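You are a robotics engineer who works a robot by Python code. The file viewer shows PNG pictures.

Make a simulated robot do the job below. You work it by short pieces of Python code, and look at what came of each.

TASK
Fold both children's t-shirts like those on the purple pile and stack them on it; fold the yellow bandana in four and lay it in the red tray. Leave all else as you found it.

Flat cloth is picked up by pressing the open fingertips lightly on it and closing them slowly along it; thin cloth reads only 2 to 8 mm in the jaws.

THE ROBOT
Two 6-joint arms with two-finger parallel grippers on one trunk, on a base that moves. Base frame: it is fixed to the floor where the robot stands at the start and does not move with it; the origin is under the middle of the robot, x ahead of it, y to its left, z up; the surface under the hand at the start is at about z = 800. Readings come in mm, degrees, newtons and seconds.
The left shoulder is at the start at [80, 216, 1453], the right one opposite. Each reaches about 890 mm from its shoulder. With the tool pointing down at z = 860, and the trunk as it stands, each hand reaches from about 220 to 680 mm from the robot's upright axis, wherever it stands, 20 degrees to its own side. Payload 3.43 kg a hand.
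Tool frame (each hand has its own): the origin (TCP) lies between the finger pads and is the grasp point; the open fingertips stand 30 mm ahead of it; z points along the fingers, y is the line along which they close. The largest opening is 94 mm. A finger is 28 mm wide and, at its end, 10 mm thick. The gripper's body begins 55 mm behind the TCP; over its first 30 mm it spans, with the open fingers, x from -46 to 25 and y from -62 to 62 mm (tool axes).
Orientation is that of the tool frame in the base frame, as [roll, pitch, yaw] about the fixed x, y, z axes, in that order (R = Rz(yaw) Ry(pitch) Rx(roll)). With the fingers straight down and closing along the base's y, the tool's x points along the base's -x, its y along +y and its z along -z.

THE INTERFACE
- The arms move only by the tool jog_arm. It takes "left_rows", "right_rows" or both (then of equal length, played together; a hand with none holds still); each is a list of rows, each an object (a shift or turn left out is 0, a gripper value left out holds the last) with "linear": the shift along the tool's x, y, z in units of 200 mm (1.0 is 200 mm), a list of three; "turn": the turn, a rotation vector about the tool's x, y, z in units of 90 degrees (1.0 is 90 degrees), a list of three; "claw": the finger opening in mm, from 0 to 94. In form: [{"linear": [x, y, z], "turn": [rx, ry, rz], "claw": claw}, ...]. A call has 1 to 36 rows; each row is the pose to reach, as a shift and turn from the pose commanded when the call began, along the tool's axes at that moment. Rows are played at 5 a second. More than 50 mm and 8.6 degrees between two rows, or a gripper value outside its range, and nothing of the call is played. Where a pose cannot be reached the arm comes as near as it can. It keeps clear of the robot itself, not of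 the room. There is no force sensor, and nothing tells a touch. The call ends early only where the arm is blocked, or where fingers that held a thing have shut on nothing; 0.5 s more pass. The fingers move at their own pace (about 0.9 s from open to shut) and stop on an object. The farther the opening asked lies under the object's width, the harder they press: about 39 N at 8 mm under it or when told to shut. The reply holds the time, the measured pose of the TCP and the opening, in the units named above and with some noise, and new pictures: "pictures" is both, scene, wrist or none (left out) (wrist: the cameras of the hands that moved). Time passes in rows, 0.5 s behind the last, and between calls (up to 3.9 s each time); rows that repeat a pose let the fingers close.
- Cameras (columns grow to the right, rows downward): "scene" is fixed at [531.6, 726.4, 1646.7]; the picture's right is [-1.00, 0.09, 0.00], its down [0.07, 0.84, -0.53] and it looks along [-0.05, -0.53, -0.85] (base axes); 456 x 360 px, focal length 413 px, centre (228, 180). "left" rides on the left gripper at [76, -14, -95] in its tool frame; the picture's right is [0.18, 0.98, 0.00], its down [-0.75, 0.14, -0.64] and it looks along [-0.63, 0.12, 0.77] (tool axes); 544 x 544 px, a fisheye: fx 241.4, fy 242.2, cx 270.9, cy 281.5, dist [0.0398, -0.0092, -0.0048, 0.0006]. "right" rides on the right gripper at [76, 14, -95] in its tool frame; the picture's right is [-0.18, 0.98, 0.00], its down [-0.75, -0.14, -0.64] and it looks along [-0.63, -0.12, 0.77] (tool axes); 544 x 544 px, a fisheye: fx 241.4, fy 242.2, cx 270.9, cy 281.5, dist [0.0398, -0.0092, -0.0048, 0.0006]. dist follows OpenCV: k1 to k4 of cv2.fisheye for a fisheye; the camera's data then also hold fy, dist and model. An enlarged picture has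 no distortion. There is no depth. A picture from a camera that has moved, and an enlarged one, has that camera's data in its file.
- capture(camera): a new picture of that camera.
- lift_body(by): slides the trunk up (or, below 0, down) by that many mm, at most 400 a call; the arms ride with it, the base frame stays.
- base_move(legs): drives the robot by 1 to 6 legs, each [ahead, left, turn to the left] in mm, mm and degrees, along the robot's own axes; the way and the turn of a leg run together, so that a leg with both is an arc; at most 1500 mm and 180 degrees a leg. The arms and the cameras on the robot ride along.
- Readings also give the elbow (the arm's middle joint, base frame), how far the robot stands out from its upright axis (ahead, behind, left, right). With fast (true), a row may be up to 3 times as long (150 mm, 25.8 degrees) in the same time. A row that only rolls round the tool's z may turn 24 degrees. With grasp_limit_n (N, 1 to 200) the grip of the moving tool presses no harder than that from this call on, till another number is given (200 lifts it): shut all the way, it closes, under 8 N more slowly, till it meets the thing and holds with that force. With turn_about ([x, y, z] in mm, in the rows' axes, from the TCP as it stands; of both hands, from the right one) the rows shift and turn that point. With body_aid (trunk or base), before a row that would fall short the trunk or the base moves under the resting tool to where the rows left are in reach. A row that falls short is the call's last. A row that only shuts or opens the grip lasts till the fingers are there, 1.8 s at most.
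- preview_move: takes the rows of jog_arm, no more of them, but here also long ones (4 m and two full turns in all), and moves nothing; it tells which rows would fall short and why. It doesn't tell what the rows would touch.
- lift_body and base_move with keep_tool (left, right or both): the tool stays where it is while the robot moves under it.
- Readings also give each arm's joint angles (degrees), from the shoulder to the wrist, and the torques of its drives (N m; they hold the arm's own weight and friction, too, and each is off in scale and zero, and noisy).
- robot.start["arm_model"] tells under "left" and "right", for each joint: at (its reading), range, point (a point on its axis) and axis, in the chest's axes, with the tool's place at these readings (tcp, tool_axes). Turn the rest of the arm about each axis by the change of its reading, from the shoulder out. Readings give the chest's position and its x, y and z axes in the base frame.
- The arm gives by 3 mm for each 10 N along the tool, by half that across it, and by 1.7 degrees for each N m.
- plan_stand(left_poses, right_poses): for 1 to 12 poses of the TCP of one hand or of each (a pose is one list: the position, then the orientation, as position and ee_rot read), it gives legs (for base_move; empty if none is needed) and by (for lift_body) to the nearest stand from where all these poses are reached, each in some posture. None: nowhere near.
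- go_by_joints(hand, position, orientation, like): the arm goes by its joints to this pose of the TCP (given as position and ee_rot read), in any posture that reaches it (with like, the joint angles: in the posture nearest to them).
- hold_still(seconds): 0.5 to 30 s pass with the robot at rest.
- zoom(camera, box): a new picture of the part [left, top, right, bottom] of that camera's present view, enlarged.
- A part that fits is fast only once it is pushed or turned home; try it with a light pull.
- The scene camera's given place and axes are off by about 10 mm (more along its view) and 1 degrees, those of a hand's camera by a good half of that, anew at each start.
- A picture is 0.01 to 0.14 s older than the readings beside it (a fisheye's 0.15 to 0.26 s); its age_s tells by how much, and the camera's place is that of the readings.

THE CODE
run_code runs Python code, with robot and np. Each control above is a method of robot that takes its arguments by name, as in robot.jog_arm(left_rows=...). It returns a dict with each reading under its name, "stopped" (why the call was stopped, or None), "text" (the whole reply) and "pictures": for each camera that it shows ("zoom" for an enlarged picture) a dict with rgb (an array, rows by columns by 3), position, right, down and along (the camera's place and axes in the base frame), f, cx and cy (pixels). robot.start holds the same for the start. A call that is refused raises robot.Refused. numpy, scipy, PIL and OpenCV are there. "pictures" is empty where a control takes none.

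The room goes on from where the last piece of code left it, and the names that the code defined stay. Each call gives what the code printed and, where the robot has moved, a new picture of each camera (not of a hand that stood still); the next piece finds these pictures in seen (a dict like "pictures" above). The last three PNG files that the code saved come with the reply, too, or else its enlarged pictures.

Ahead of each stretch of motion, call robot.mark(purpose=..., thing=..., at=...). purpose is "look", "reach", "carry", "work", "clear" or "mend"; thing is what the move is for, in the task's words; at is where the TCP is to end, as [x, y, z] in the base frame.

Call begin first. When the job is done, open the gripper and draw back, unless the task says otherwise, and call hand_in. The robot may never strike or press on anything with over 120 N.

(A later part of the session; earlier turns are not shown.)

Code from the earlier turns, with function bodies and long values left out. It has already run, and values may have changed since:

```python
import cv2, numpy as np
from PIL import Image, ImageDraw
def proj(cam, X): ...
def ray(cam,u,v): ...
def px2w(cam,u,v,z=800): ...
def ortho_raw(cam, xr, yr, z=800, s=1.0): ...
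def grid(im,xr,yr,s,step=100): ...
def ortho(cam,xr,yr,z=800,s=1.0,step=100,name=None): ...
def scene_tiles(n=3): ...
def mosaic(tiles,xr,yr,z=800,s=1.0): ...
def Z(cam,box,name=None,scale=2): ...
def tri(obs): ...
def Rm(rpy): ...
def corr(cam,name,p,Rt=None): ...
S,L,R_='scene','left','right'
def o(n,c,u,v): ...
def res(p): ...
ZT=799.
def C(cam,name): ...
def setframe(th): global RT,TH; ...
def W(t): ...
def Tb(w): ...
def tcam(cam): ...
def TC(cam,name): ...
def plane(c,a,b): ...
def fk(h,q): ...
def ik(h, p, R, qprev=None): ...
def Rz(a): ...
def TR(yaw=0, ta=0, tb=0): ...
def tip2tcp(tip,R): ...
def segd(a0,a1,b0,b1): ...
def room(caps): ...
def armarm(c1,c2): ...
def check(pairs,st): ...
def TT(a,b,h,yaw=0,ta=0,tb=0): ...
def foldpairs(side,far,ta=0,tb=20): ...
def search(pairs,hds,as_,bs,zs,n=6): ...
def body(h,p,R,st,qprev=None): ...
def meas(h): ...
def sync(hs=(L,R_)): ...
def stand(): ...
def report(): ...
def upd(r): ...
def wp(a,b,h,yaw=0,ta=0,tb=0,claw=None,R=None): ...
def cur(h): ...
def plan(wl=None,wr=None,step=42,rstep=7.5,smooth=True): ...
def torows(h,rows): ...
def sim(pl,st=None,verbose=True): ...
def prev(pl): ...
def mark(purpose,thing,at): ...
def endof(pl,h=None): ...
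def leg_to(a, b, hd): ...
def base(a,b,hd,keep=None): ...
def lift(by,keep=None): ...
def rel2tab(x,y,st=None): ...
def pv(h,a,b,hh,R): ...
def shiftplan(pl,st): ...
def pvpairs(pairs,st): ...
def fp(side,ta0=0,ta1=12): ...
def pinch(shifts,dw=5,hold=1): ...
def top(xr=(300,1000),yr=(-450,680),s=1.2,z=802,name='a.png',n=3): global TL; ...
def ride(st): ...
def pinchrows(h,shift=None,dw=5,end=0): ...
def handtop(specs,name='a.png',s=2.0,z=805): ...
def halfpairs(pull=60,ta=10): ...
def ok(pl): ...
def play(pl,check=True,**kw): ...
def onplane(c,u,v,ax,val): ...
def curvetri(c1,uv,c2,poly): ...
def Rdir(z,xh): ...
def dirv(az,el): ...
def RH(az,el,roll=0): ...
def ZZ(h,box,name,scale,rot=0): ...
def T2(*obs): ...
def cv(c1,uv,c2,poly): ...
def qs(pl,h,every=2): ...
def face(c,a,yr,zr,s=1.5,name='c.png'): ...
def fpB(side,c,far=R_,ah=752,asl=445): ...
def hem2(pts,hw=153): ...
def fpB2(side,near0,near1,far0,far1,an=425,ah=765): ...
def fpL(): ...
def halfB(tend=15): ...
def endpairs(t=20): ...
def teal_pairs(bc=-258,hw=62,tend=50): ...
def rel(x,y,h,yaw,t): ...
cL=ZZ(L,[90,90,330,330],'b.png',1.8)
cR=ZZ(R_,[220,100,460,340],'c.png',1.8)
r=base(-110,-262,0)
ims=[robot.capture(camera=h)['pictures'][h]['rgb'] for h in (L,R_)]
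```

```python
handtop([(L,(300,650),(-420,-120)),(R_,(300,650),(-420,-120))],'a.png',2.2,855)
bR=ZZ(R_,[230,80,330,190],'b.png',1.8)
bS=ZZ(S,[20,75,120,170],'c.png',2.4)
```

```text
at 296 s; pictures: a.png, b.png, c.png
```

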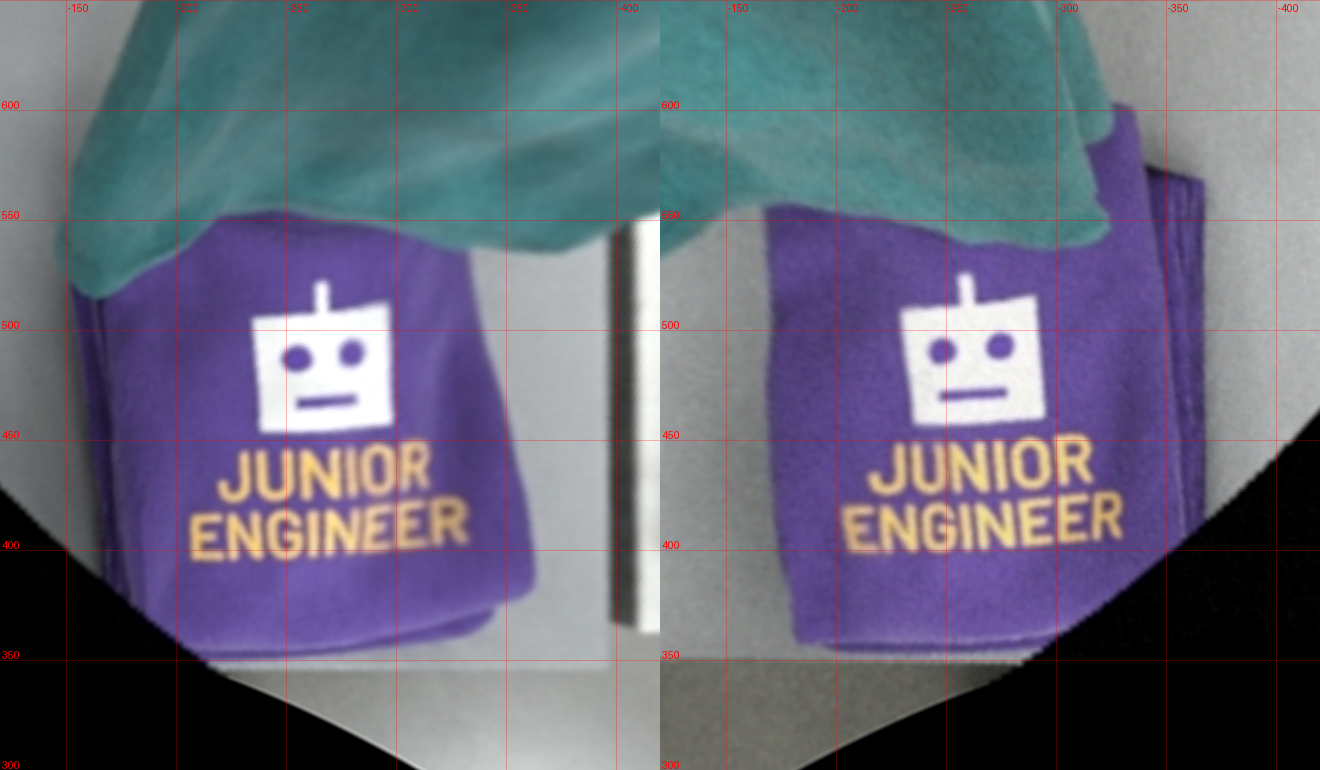

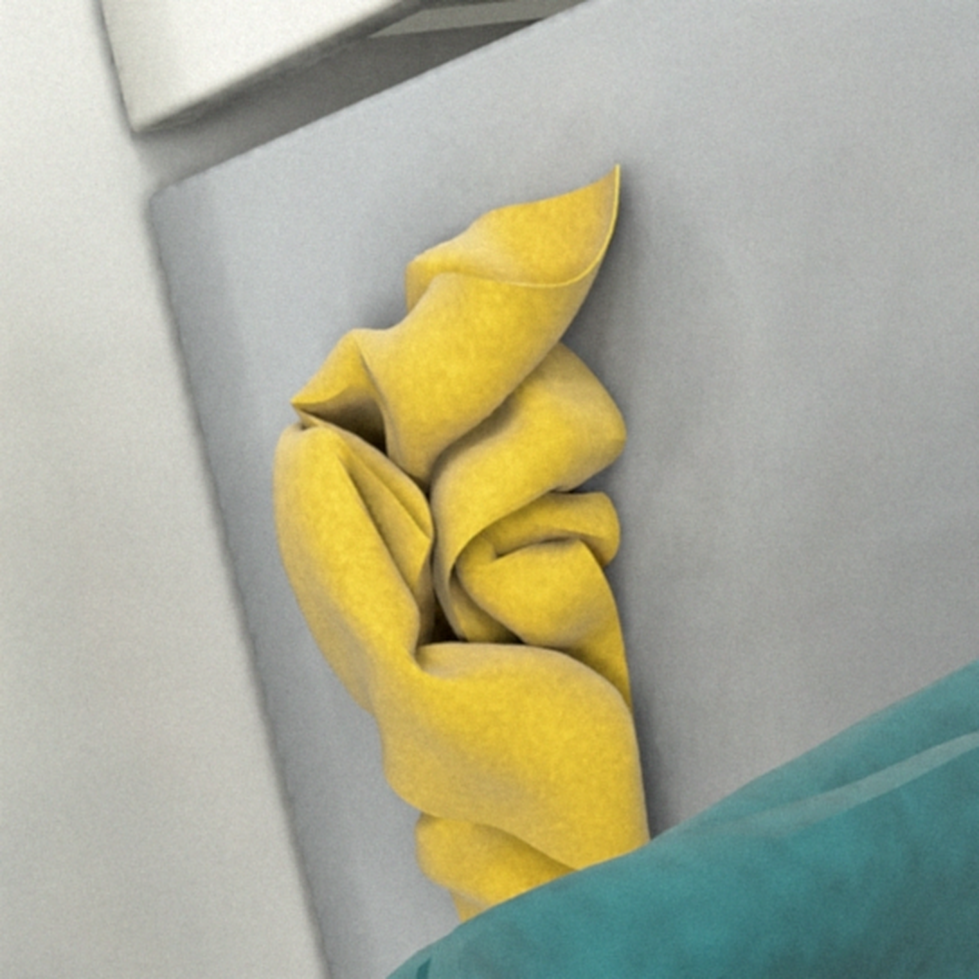

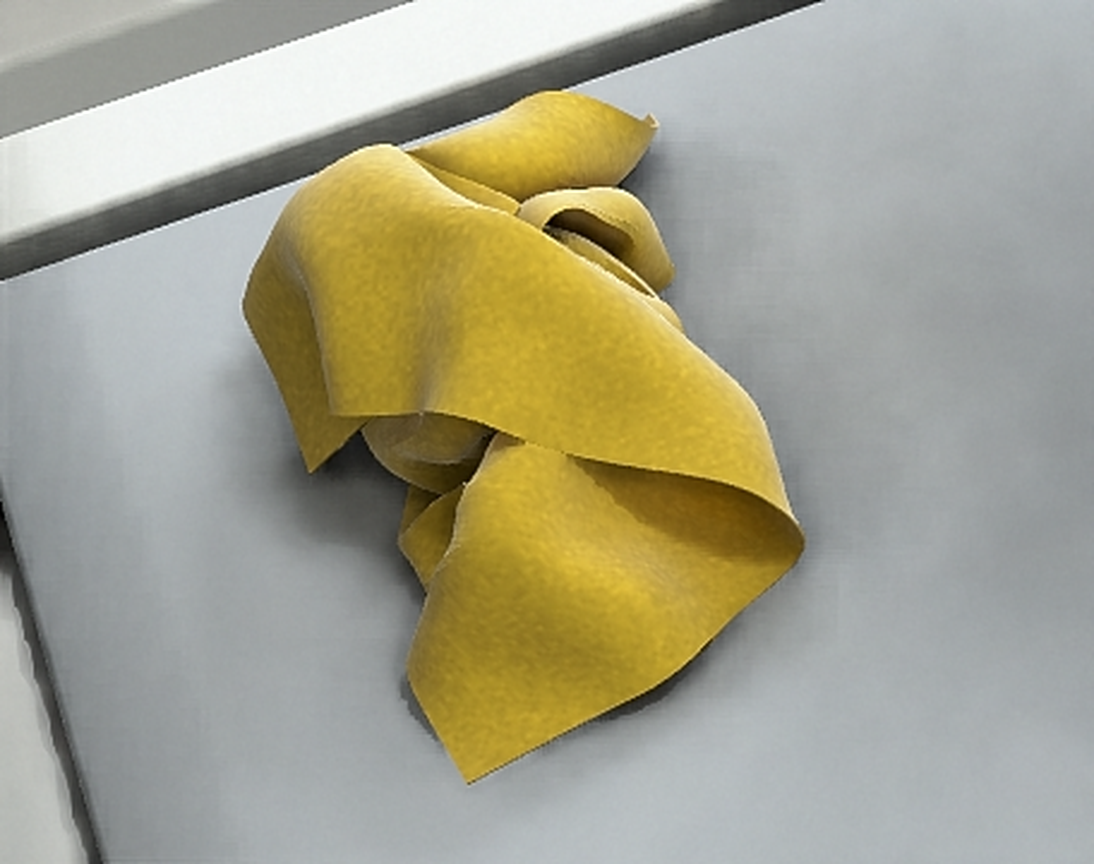

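```python
bc=-263;hw=62.5
def two(pts,claw=None):
    return [wp(a,bc+hw,z-ZT,-90,t,claw=claw) for a,z,t in pts],[wp(a,bc-hw,z-ZT,90,t,claw=claw) for a,z,t in pts]
wl,wr=two([(605,1118,45),(634,1095,45),(626,1072,45),(585,1060,45),(530,1032,45)])
pl=plan(wl,wr,step=[22,18,12,18,20]); sim(pl)
mark('carry','teal t-shirt',endof(pl,L))
play(pl); report()
cS=ZZ(S,[100,0,300,160],'a.png',2.8)
ims=[robot.capture(camera=h)['pictures'][h]['rgb'] for h in (L,R_)]
Image.fromarray(np.hstack(ims)).resize((1632,816),Image.LANCZOS).save('c.png')
```

```text
16 rows {'reach': (33.1, 'left', 15, 'j1'), 'room': (73, 'left', 5, 'shelf/6'), 'arms': (35, 0), 'dq': (5.3, 'left', 1)}
t 299.8 stand [-1.1650e+02 -2.3800e+02 -1.0000e+00  1.4745e+03] stopped None
  left tip [ 530.  -199.8 1032.2] err [0.  0.7 0.2] ang 0.1 open 8.2 q [-23.0, 14.0, 0.0, 95.0, -18.0, -68.0, -65.0] tq [-1.52, 19.28, -1.09, 5.98, -0.4, 1.31, -0.2]
  right tip [ 529.  -325.  1032.5] err [-1.   0.5  0.5] ang 0.2 open 7.8 q [-19.0, 12.0, 0.0, 97.0, -14.0, -67.0, -72.0] tq [-0.28, 12.88, 0.21, 10.16, -0.14, 1.0, 0.22]
at 300 s; pictures: scene, right, left, a.png, c.png
```

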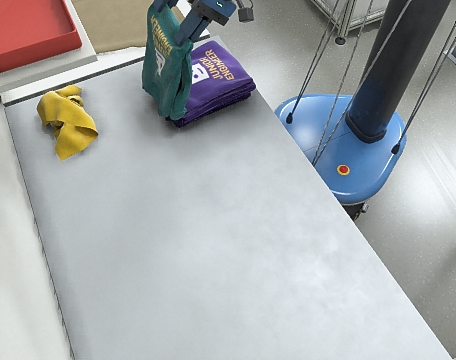

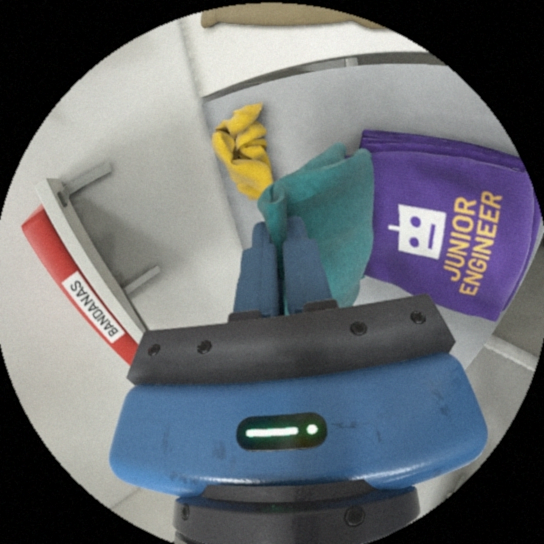

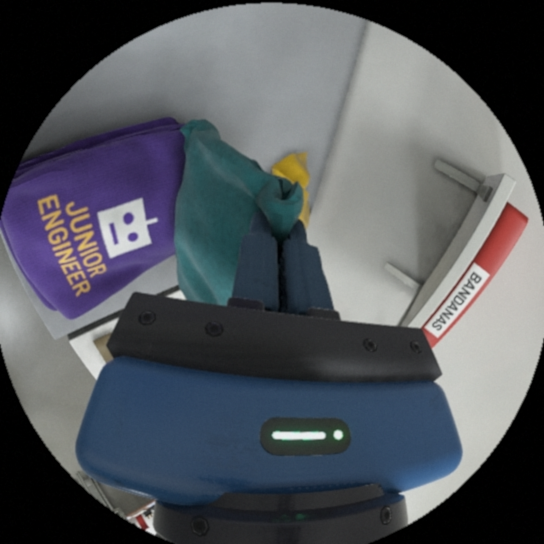

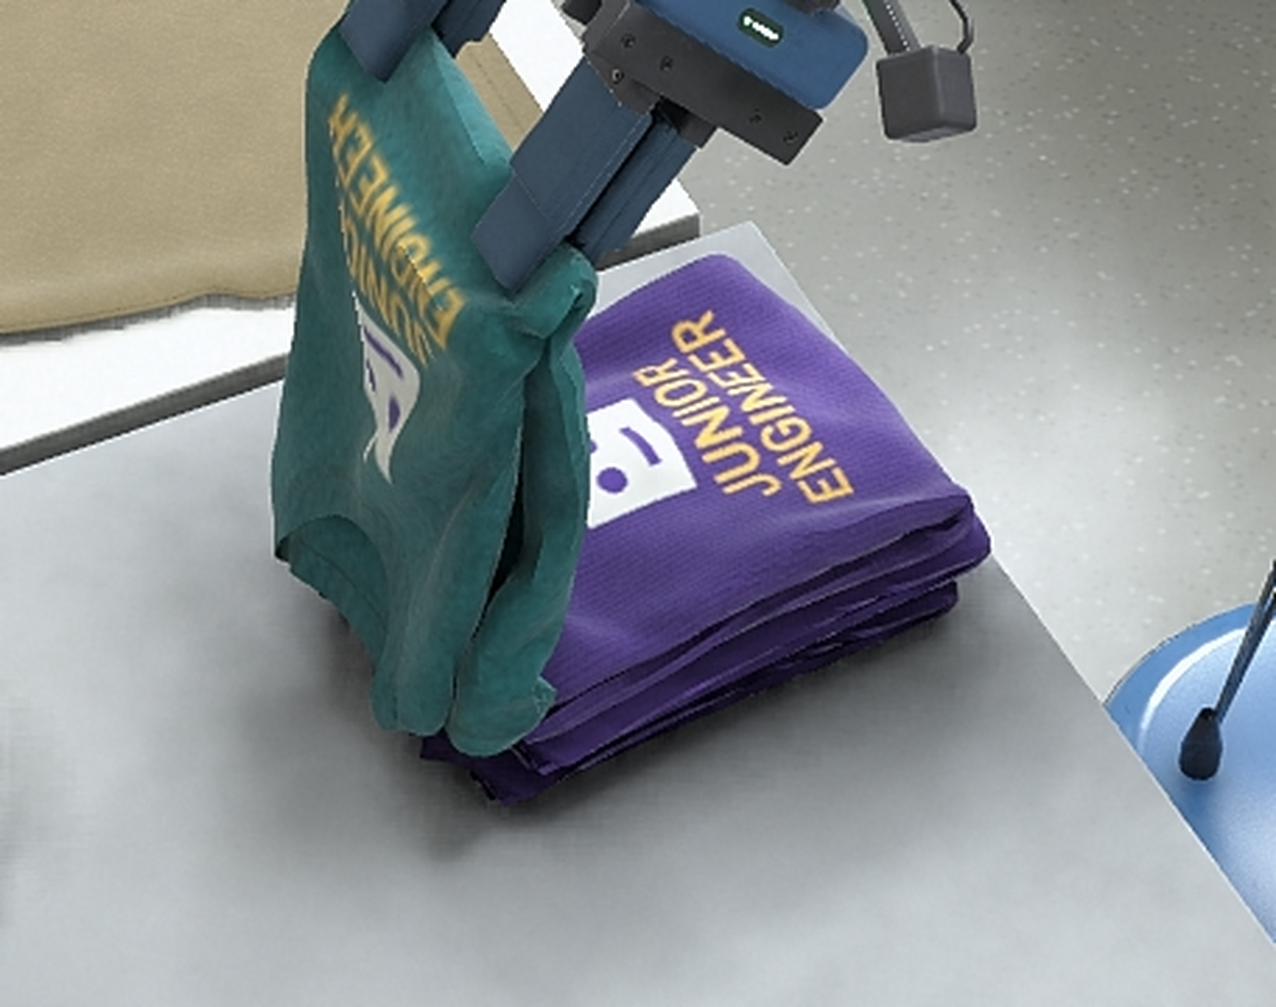

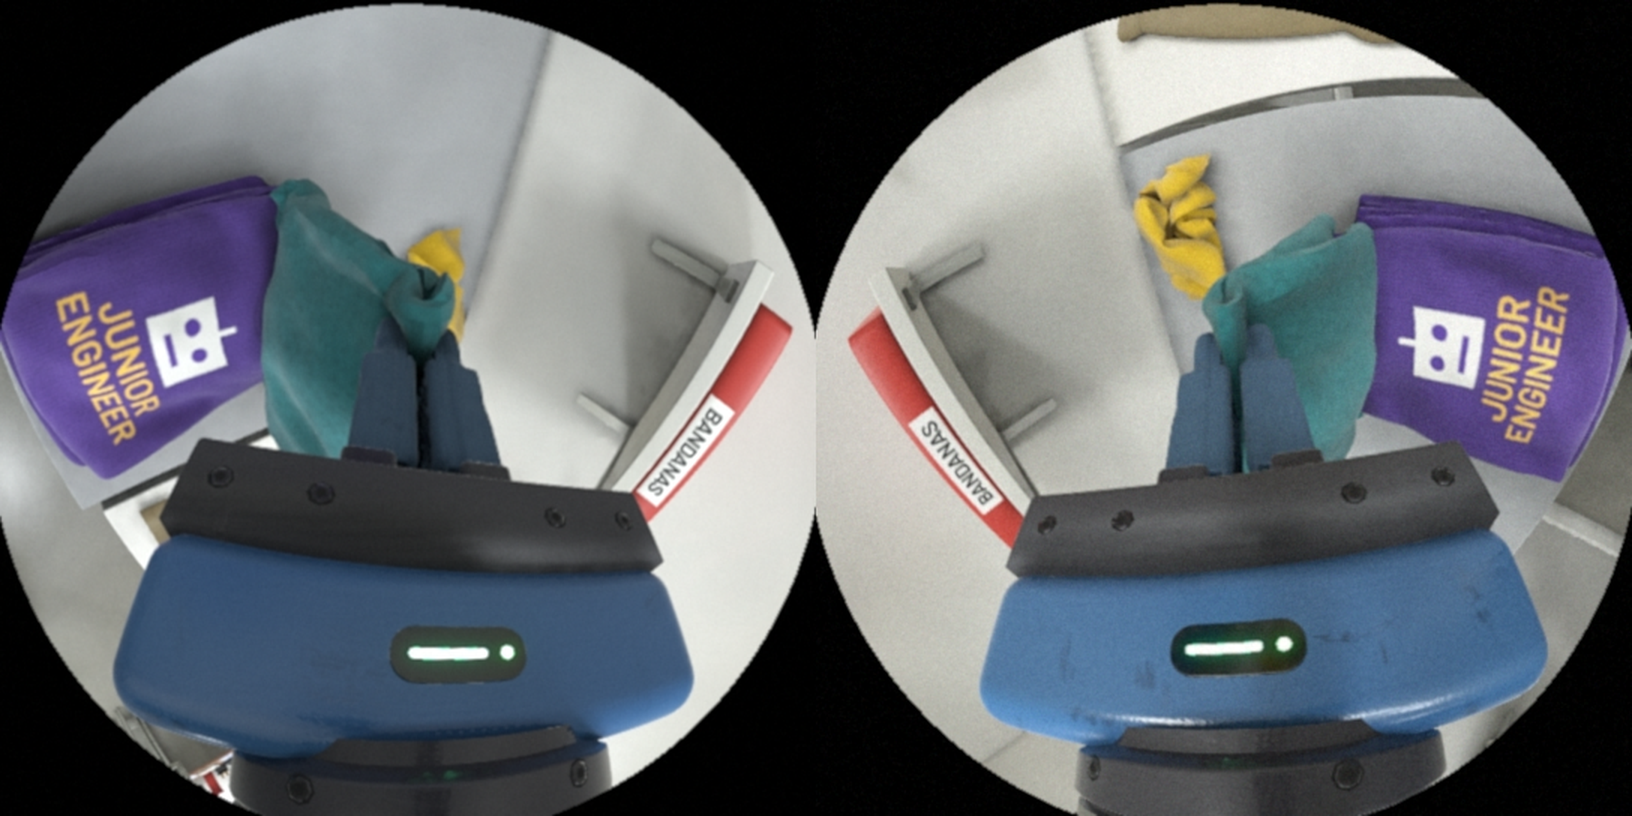

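```python
wl,wr=two([(470,992,46),(420,942,49),(388,896,53)])
pl=plan(wl,wr,step=[20,20,16]); sim(pl)
mark('carry','teal t-shirt',endof(pl,L))
play(pl); report()
cS=ZZ(S,[120,0,300,145],'a.png',2.8)
ims=[robot.capture(camera=h)['pictures'][h]['rgb'] for h in (L,R_)]
Image.fromarray(np.hstack(ims)).resize((1632,816),Image.LANCZOS).save('c.png')
top((300,650),(-450,-100),2.6,885,'b.png')
```

```text
12 rows {'reach': (19.9, 'left', 11, 'j1'), 'room': (144, 'right', 11, 'table/3'), 'arms': (35, 8), 'dq': (4.3, 'left', 11)}
t 302.6 stand [-1.1650e+02 -2.3800e+02 -1.0000e+00  1.4745e+03] stopped None
  left tip [ 388.  -200.3  896.2] err [0.  0.3 0.1] ang 0.2 open 8.2 q [-36.0, -9.0, 0.0, 92.0, -42.0, -45.0, -33.0] tq [-1.57, 8.99, -1.08, 5.69, -0.61, 0.58, -0.18]
  right tip [ 386.9 -325.5  896.2] err [-1.  -0.1  0.2] ang 0.4 open 7.8 q [-29.0, -12.0, 0.0, 95.0, -36.0, -40.0, -43.0] tq [0.25, 5.63, 0.26, 10.23, -0.15, 0.57, 0.09]
at 303 s; pictures: scene, right, left, a.png, c.png, b.png
```

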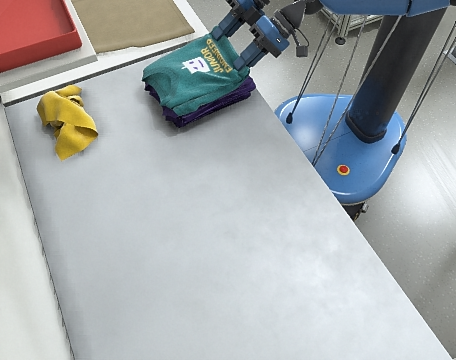

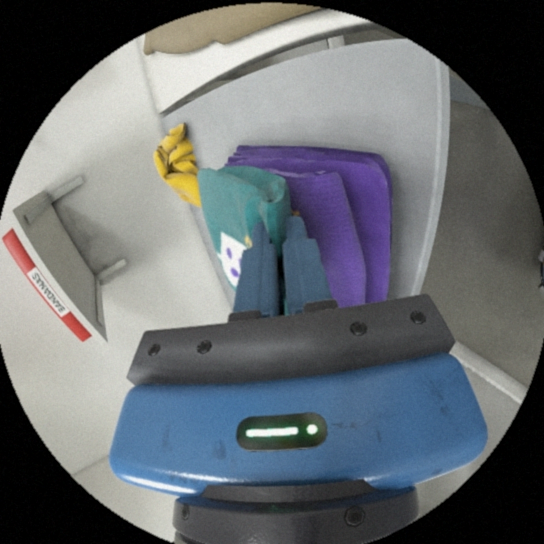

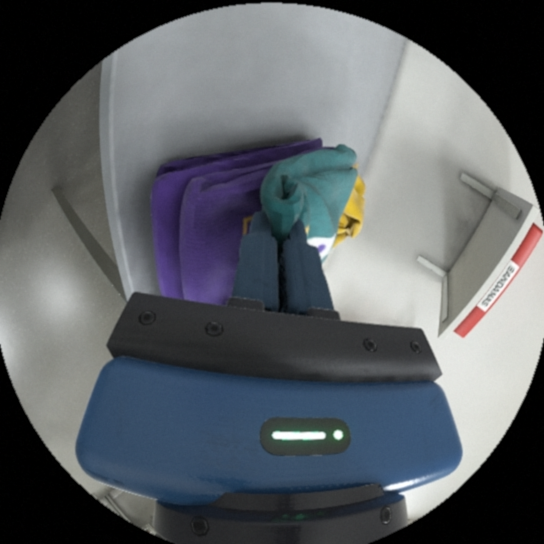

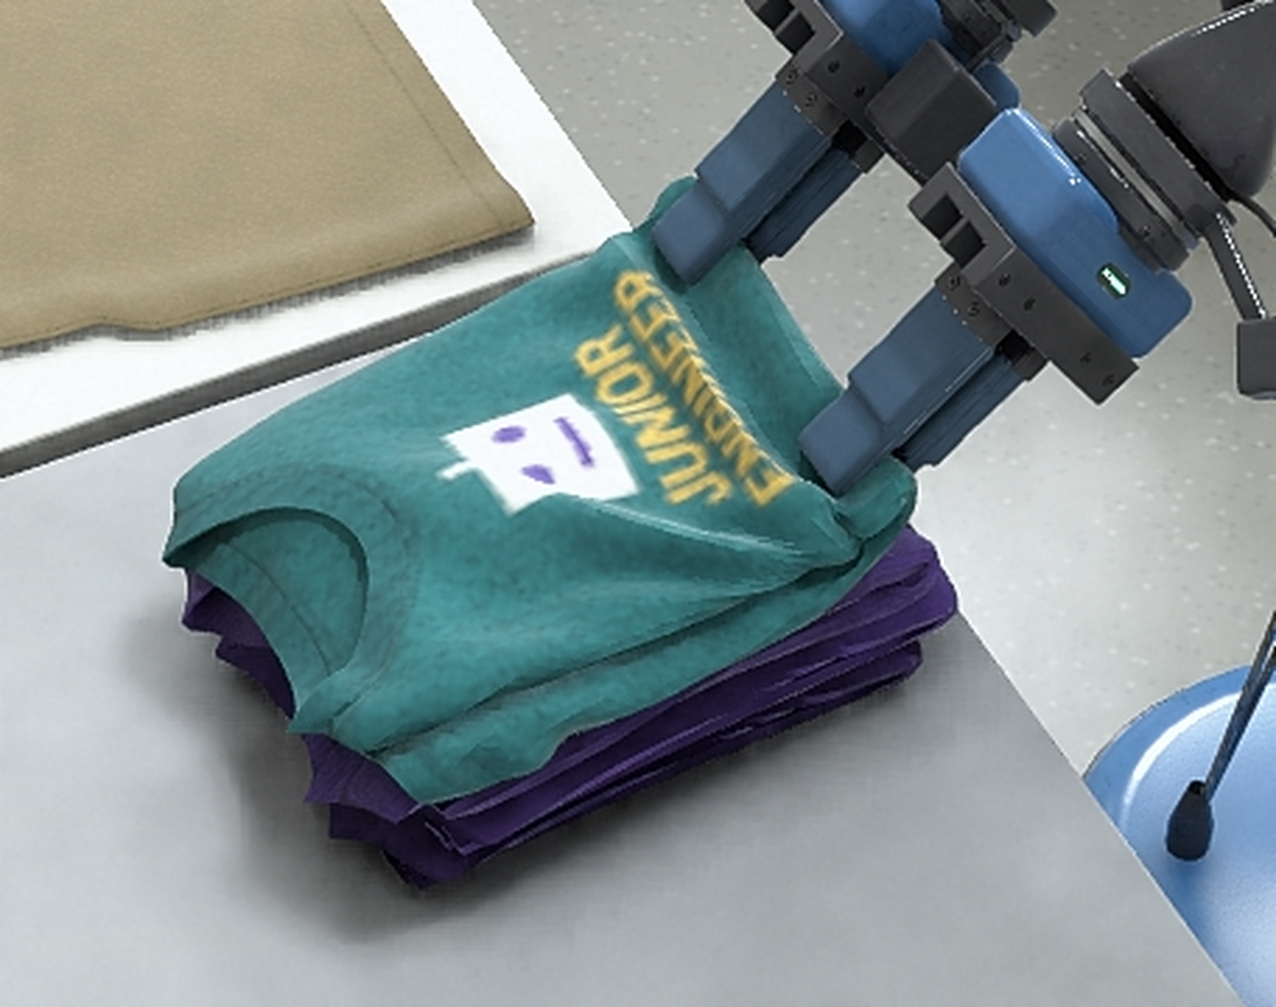

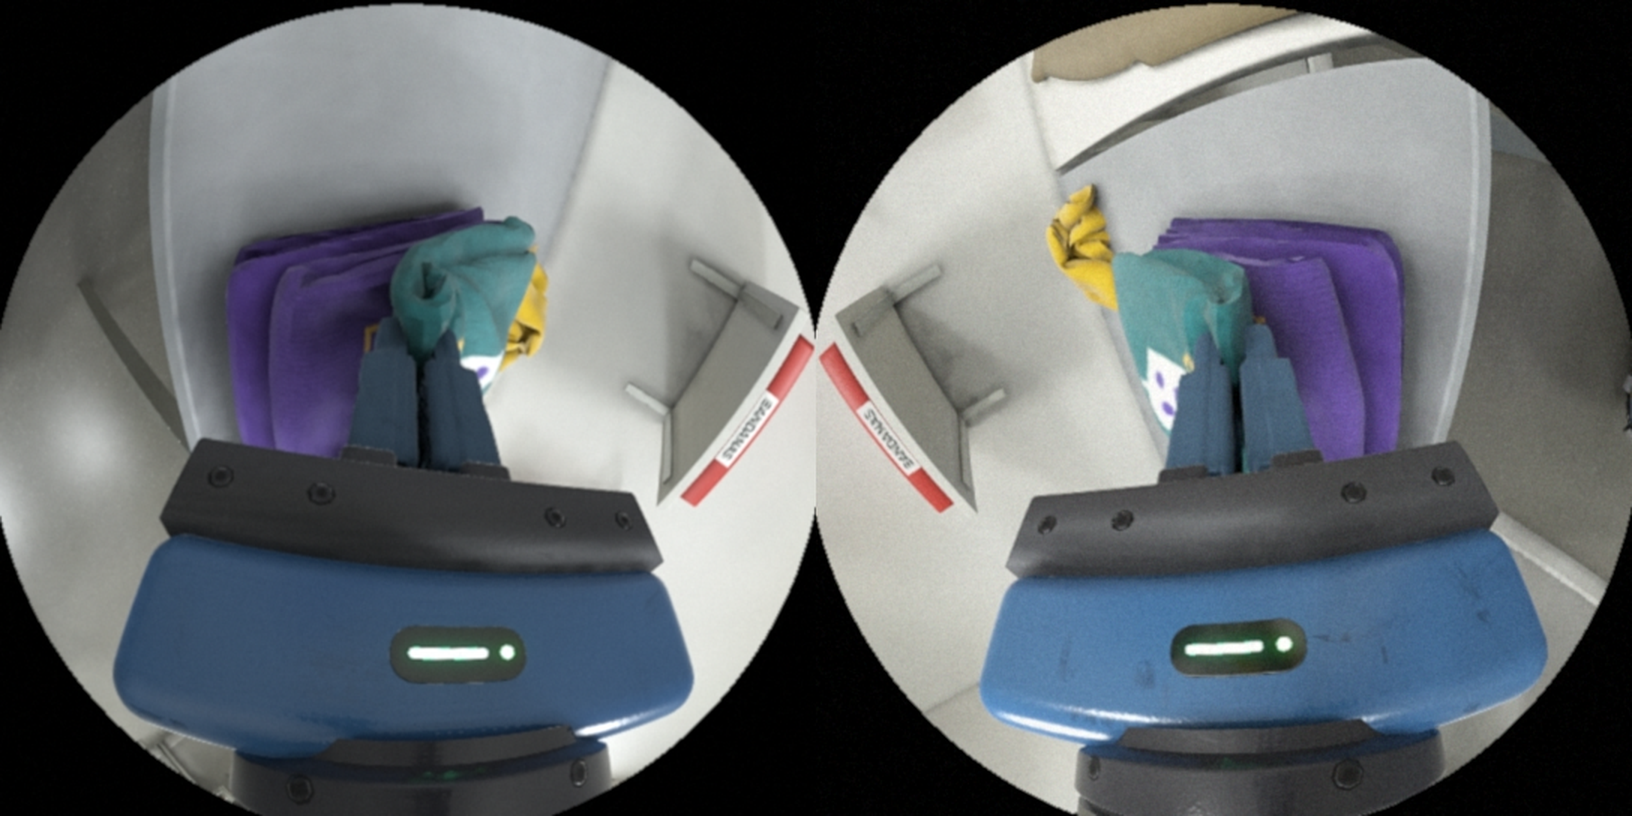

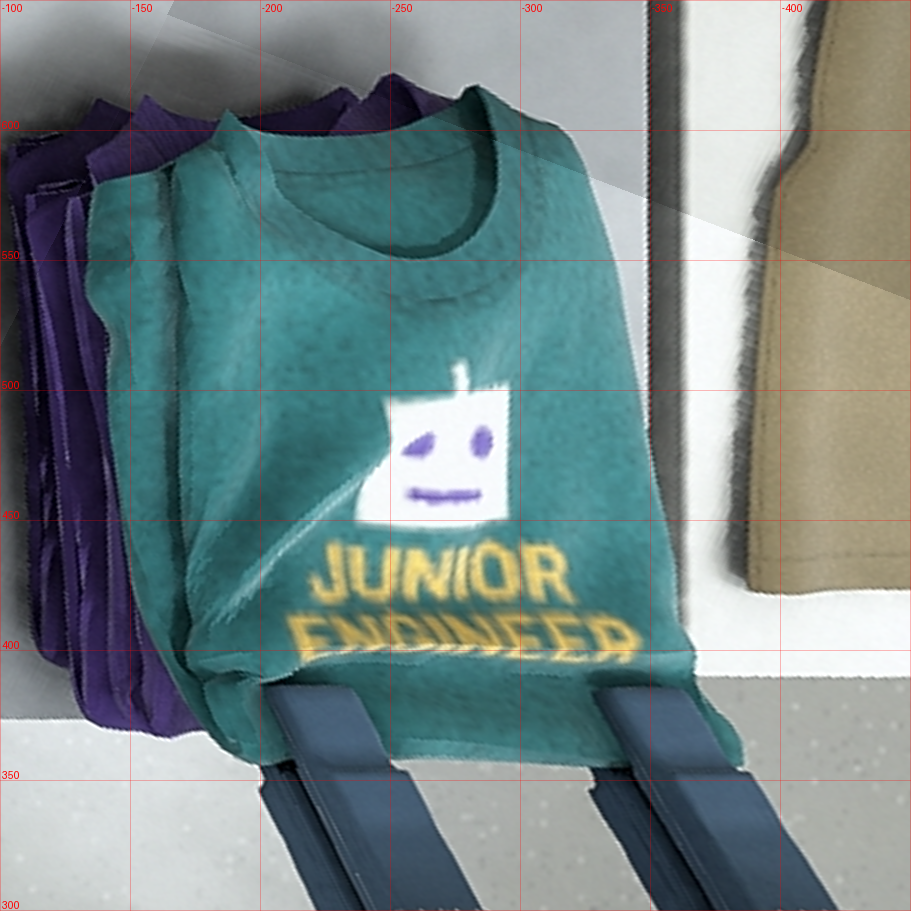

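```python
wl,wr=two([(374,888,57)])
pl=plan(wl,wr,step=8); sim(pl)
mark('carry','teal t-shirt',endof(pl,L)); play(pl)
wl=[wp(376,bc+hw,893-ZT,-90,57,claw=22),wp(376,bc+hw,897-ZT,-90,57,claw=32),wp(345,bc+hw,903-ZT,-90,55,claw=34),wp(318,bc+hw,918-ZT,-90,50,claw=36),wp(322,bc+hw,965-ZT,-90,38,claw=50)]
wr=[(p+np.array([0,-2*hw,0]),TR(90,t),c) for (p,_,c),t in zip(wl,(57,57,55,50,38))]
pl=plan(wl,wr,step=[3,3,12,16,25]); sim(pl)
mark('clear','teal t-shirt',endof(pl,L))
play(pl); report()
cS=ZZ(S,[120,0,300,145],'a.png',2.8)
ims=[robot.capture(camera=h)['pictures'][h]['rgb'] for h in (L,R_)]
Image.fromarray(np.hstack(ims)).resize((1632,816),Image.LANCZOS).save('c.png')
top((300,650),(-450,-100),2.6,885,'b.png')
```

```text
3 rows {'reach': (16.9, 'left', 2, 'j1'), 'room': (136, 'left', 2, 'table/3'), 'arms': (35, 0), 'dq': (4.3, 'right', 2)}
12 rows {'reach': (11.1, 'left', 8, 'j1'), 'room': (138, 'left', 0, 'table/3'), 'arms': (35, 8), 'dq': (8.1, 'right', 11)}
t 307.6 stand [-1.1590e+02 -2.3800e+02 -1.0000e+00  1.4744e+03] stopped None
  left tip [ 322.1 -199.8  964.9] err [ 0.2  0.8 -0. ] ang 0.3 open 50.2 q [-39.0, -13.0, 0.0, 116.0, -24.0, -74.0, -50.0] tq [-2.03, 7.54, -1.04, 5.77, -0.39, 1.08, -0.15]
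  right tip [ 322.  -326.   965.5] err [-0.  -0.6  0.5] ang 0.4 open 50.0 q [-32.0, -16.0, 0.0, 119.0, -19.0, -70.0, -58.0] tq [-1.35, 4.55, 0.16, 9.33, -0.15, 0.82, 0.22]
at 308 s; pictures: scene, right, left, a.png, c.png, b.png
```

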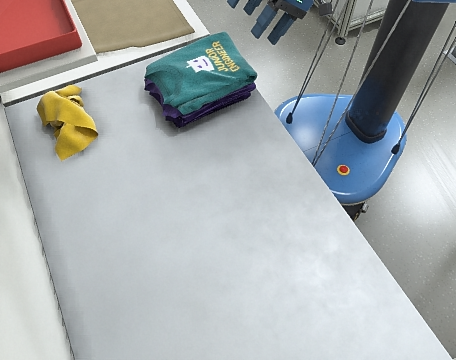

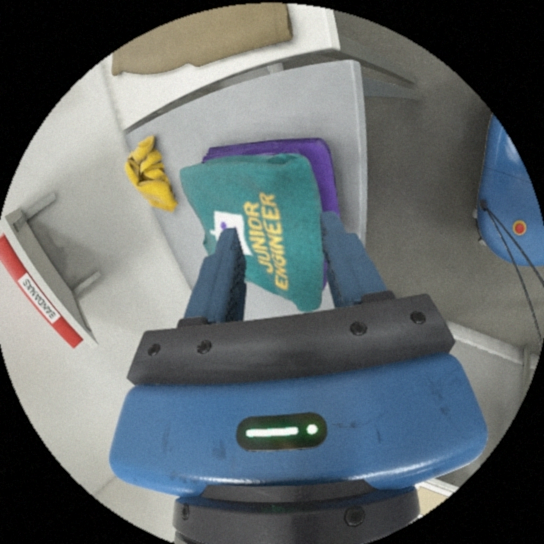

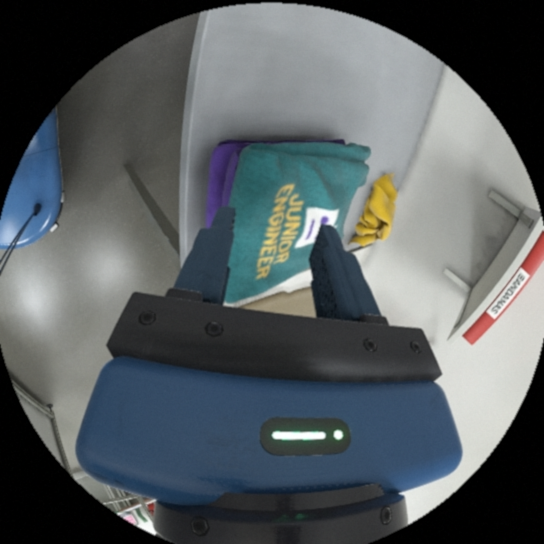

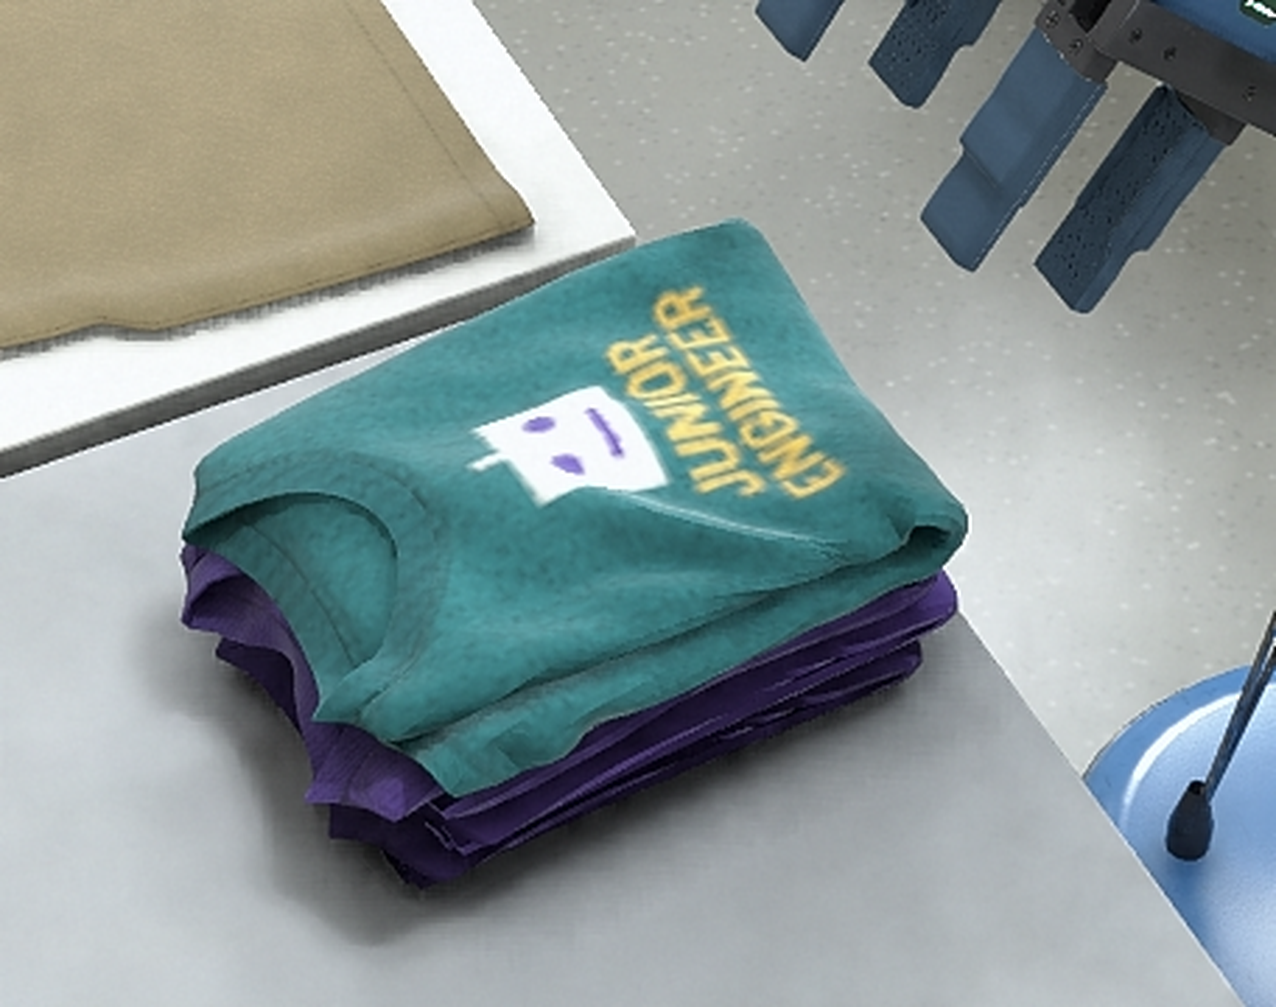

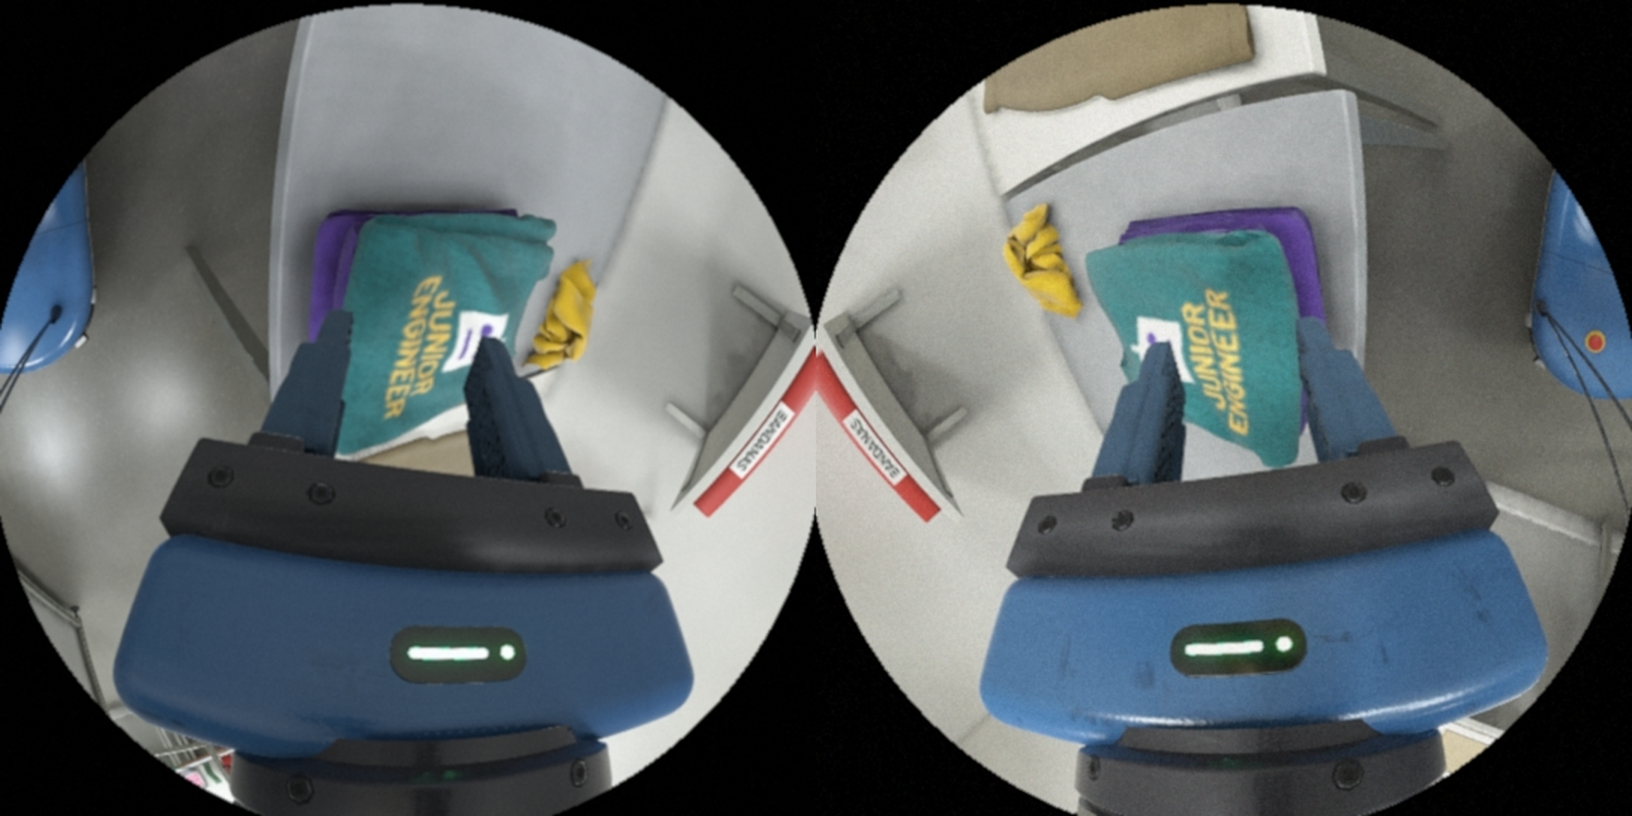

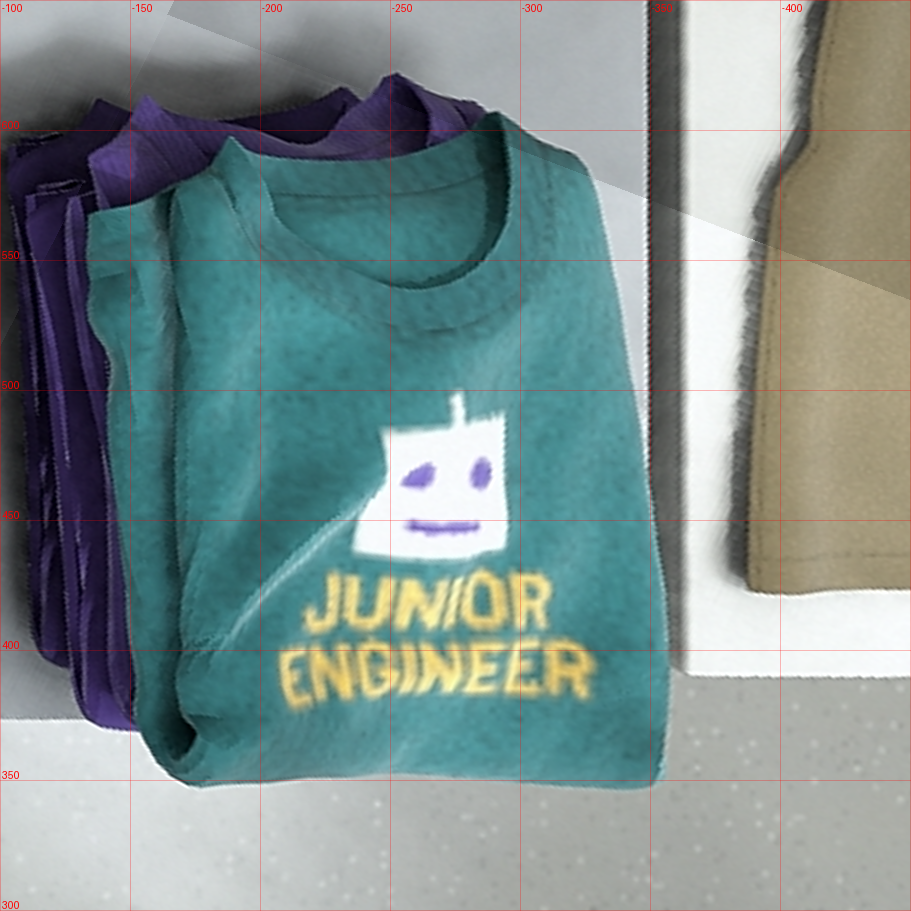

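```python
cS=ZZ(S,[135,20,270,130],'a.png',2.6)
cL=ZZ(L,[205,130,385,310],'b.png',2.0)
cR=ZZ(R_,[165,135,345,315],'c.png',2.0)
```

```text
at 308 s; pictures: a.png, b.png, c.png
```

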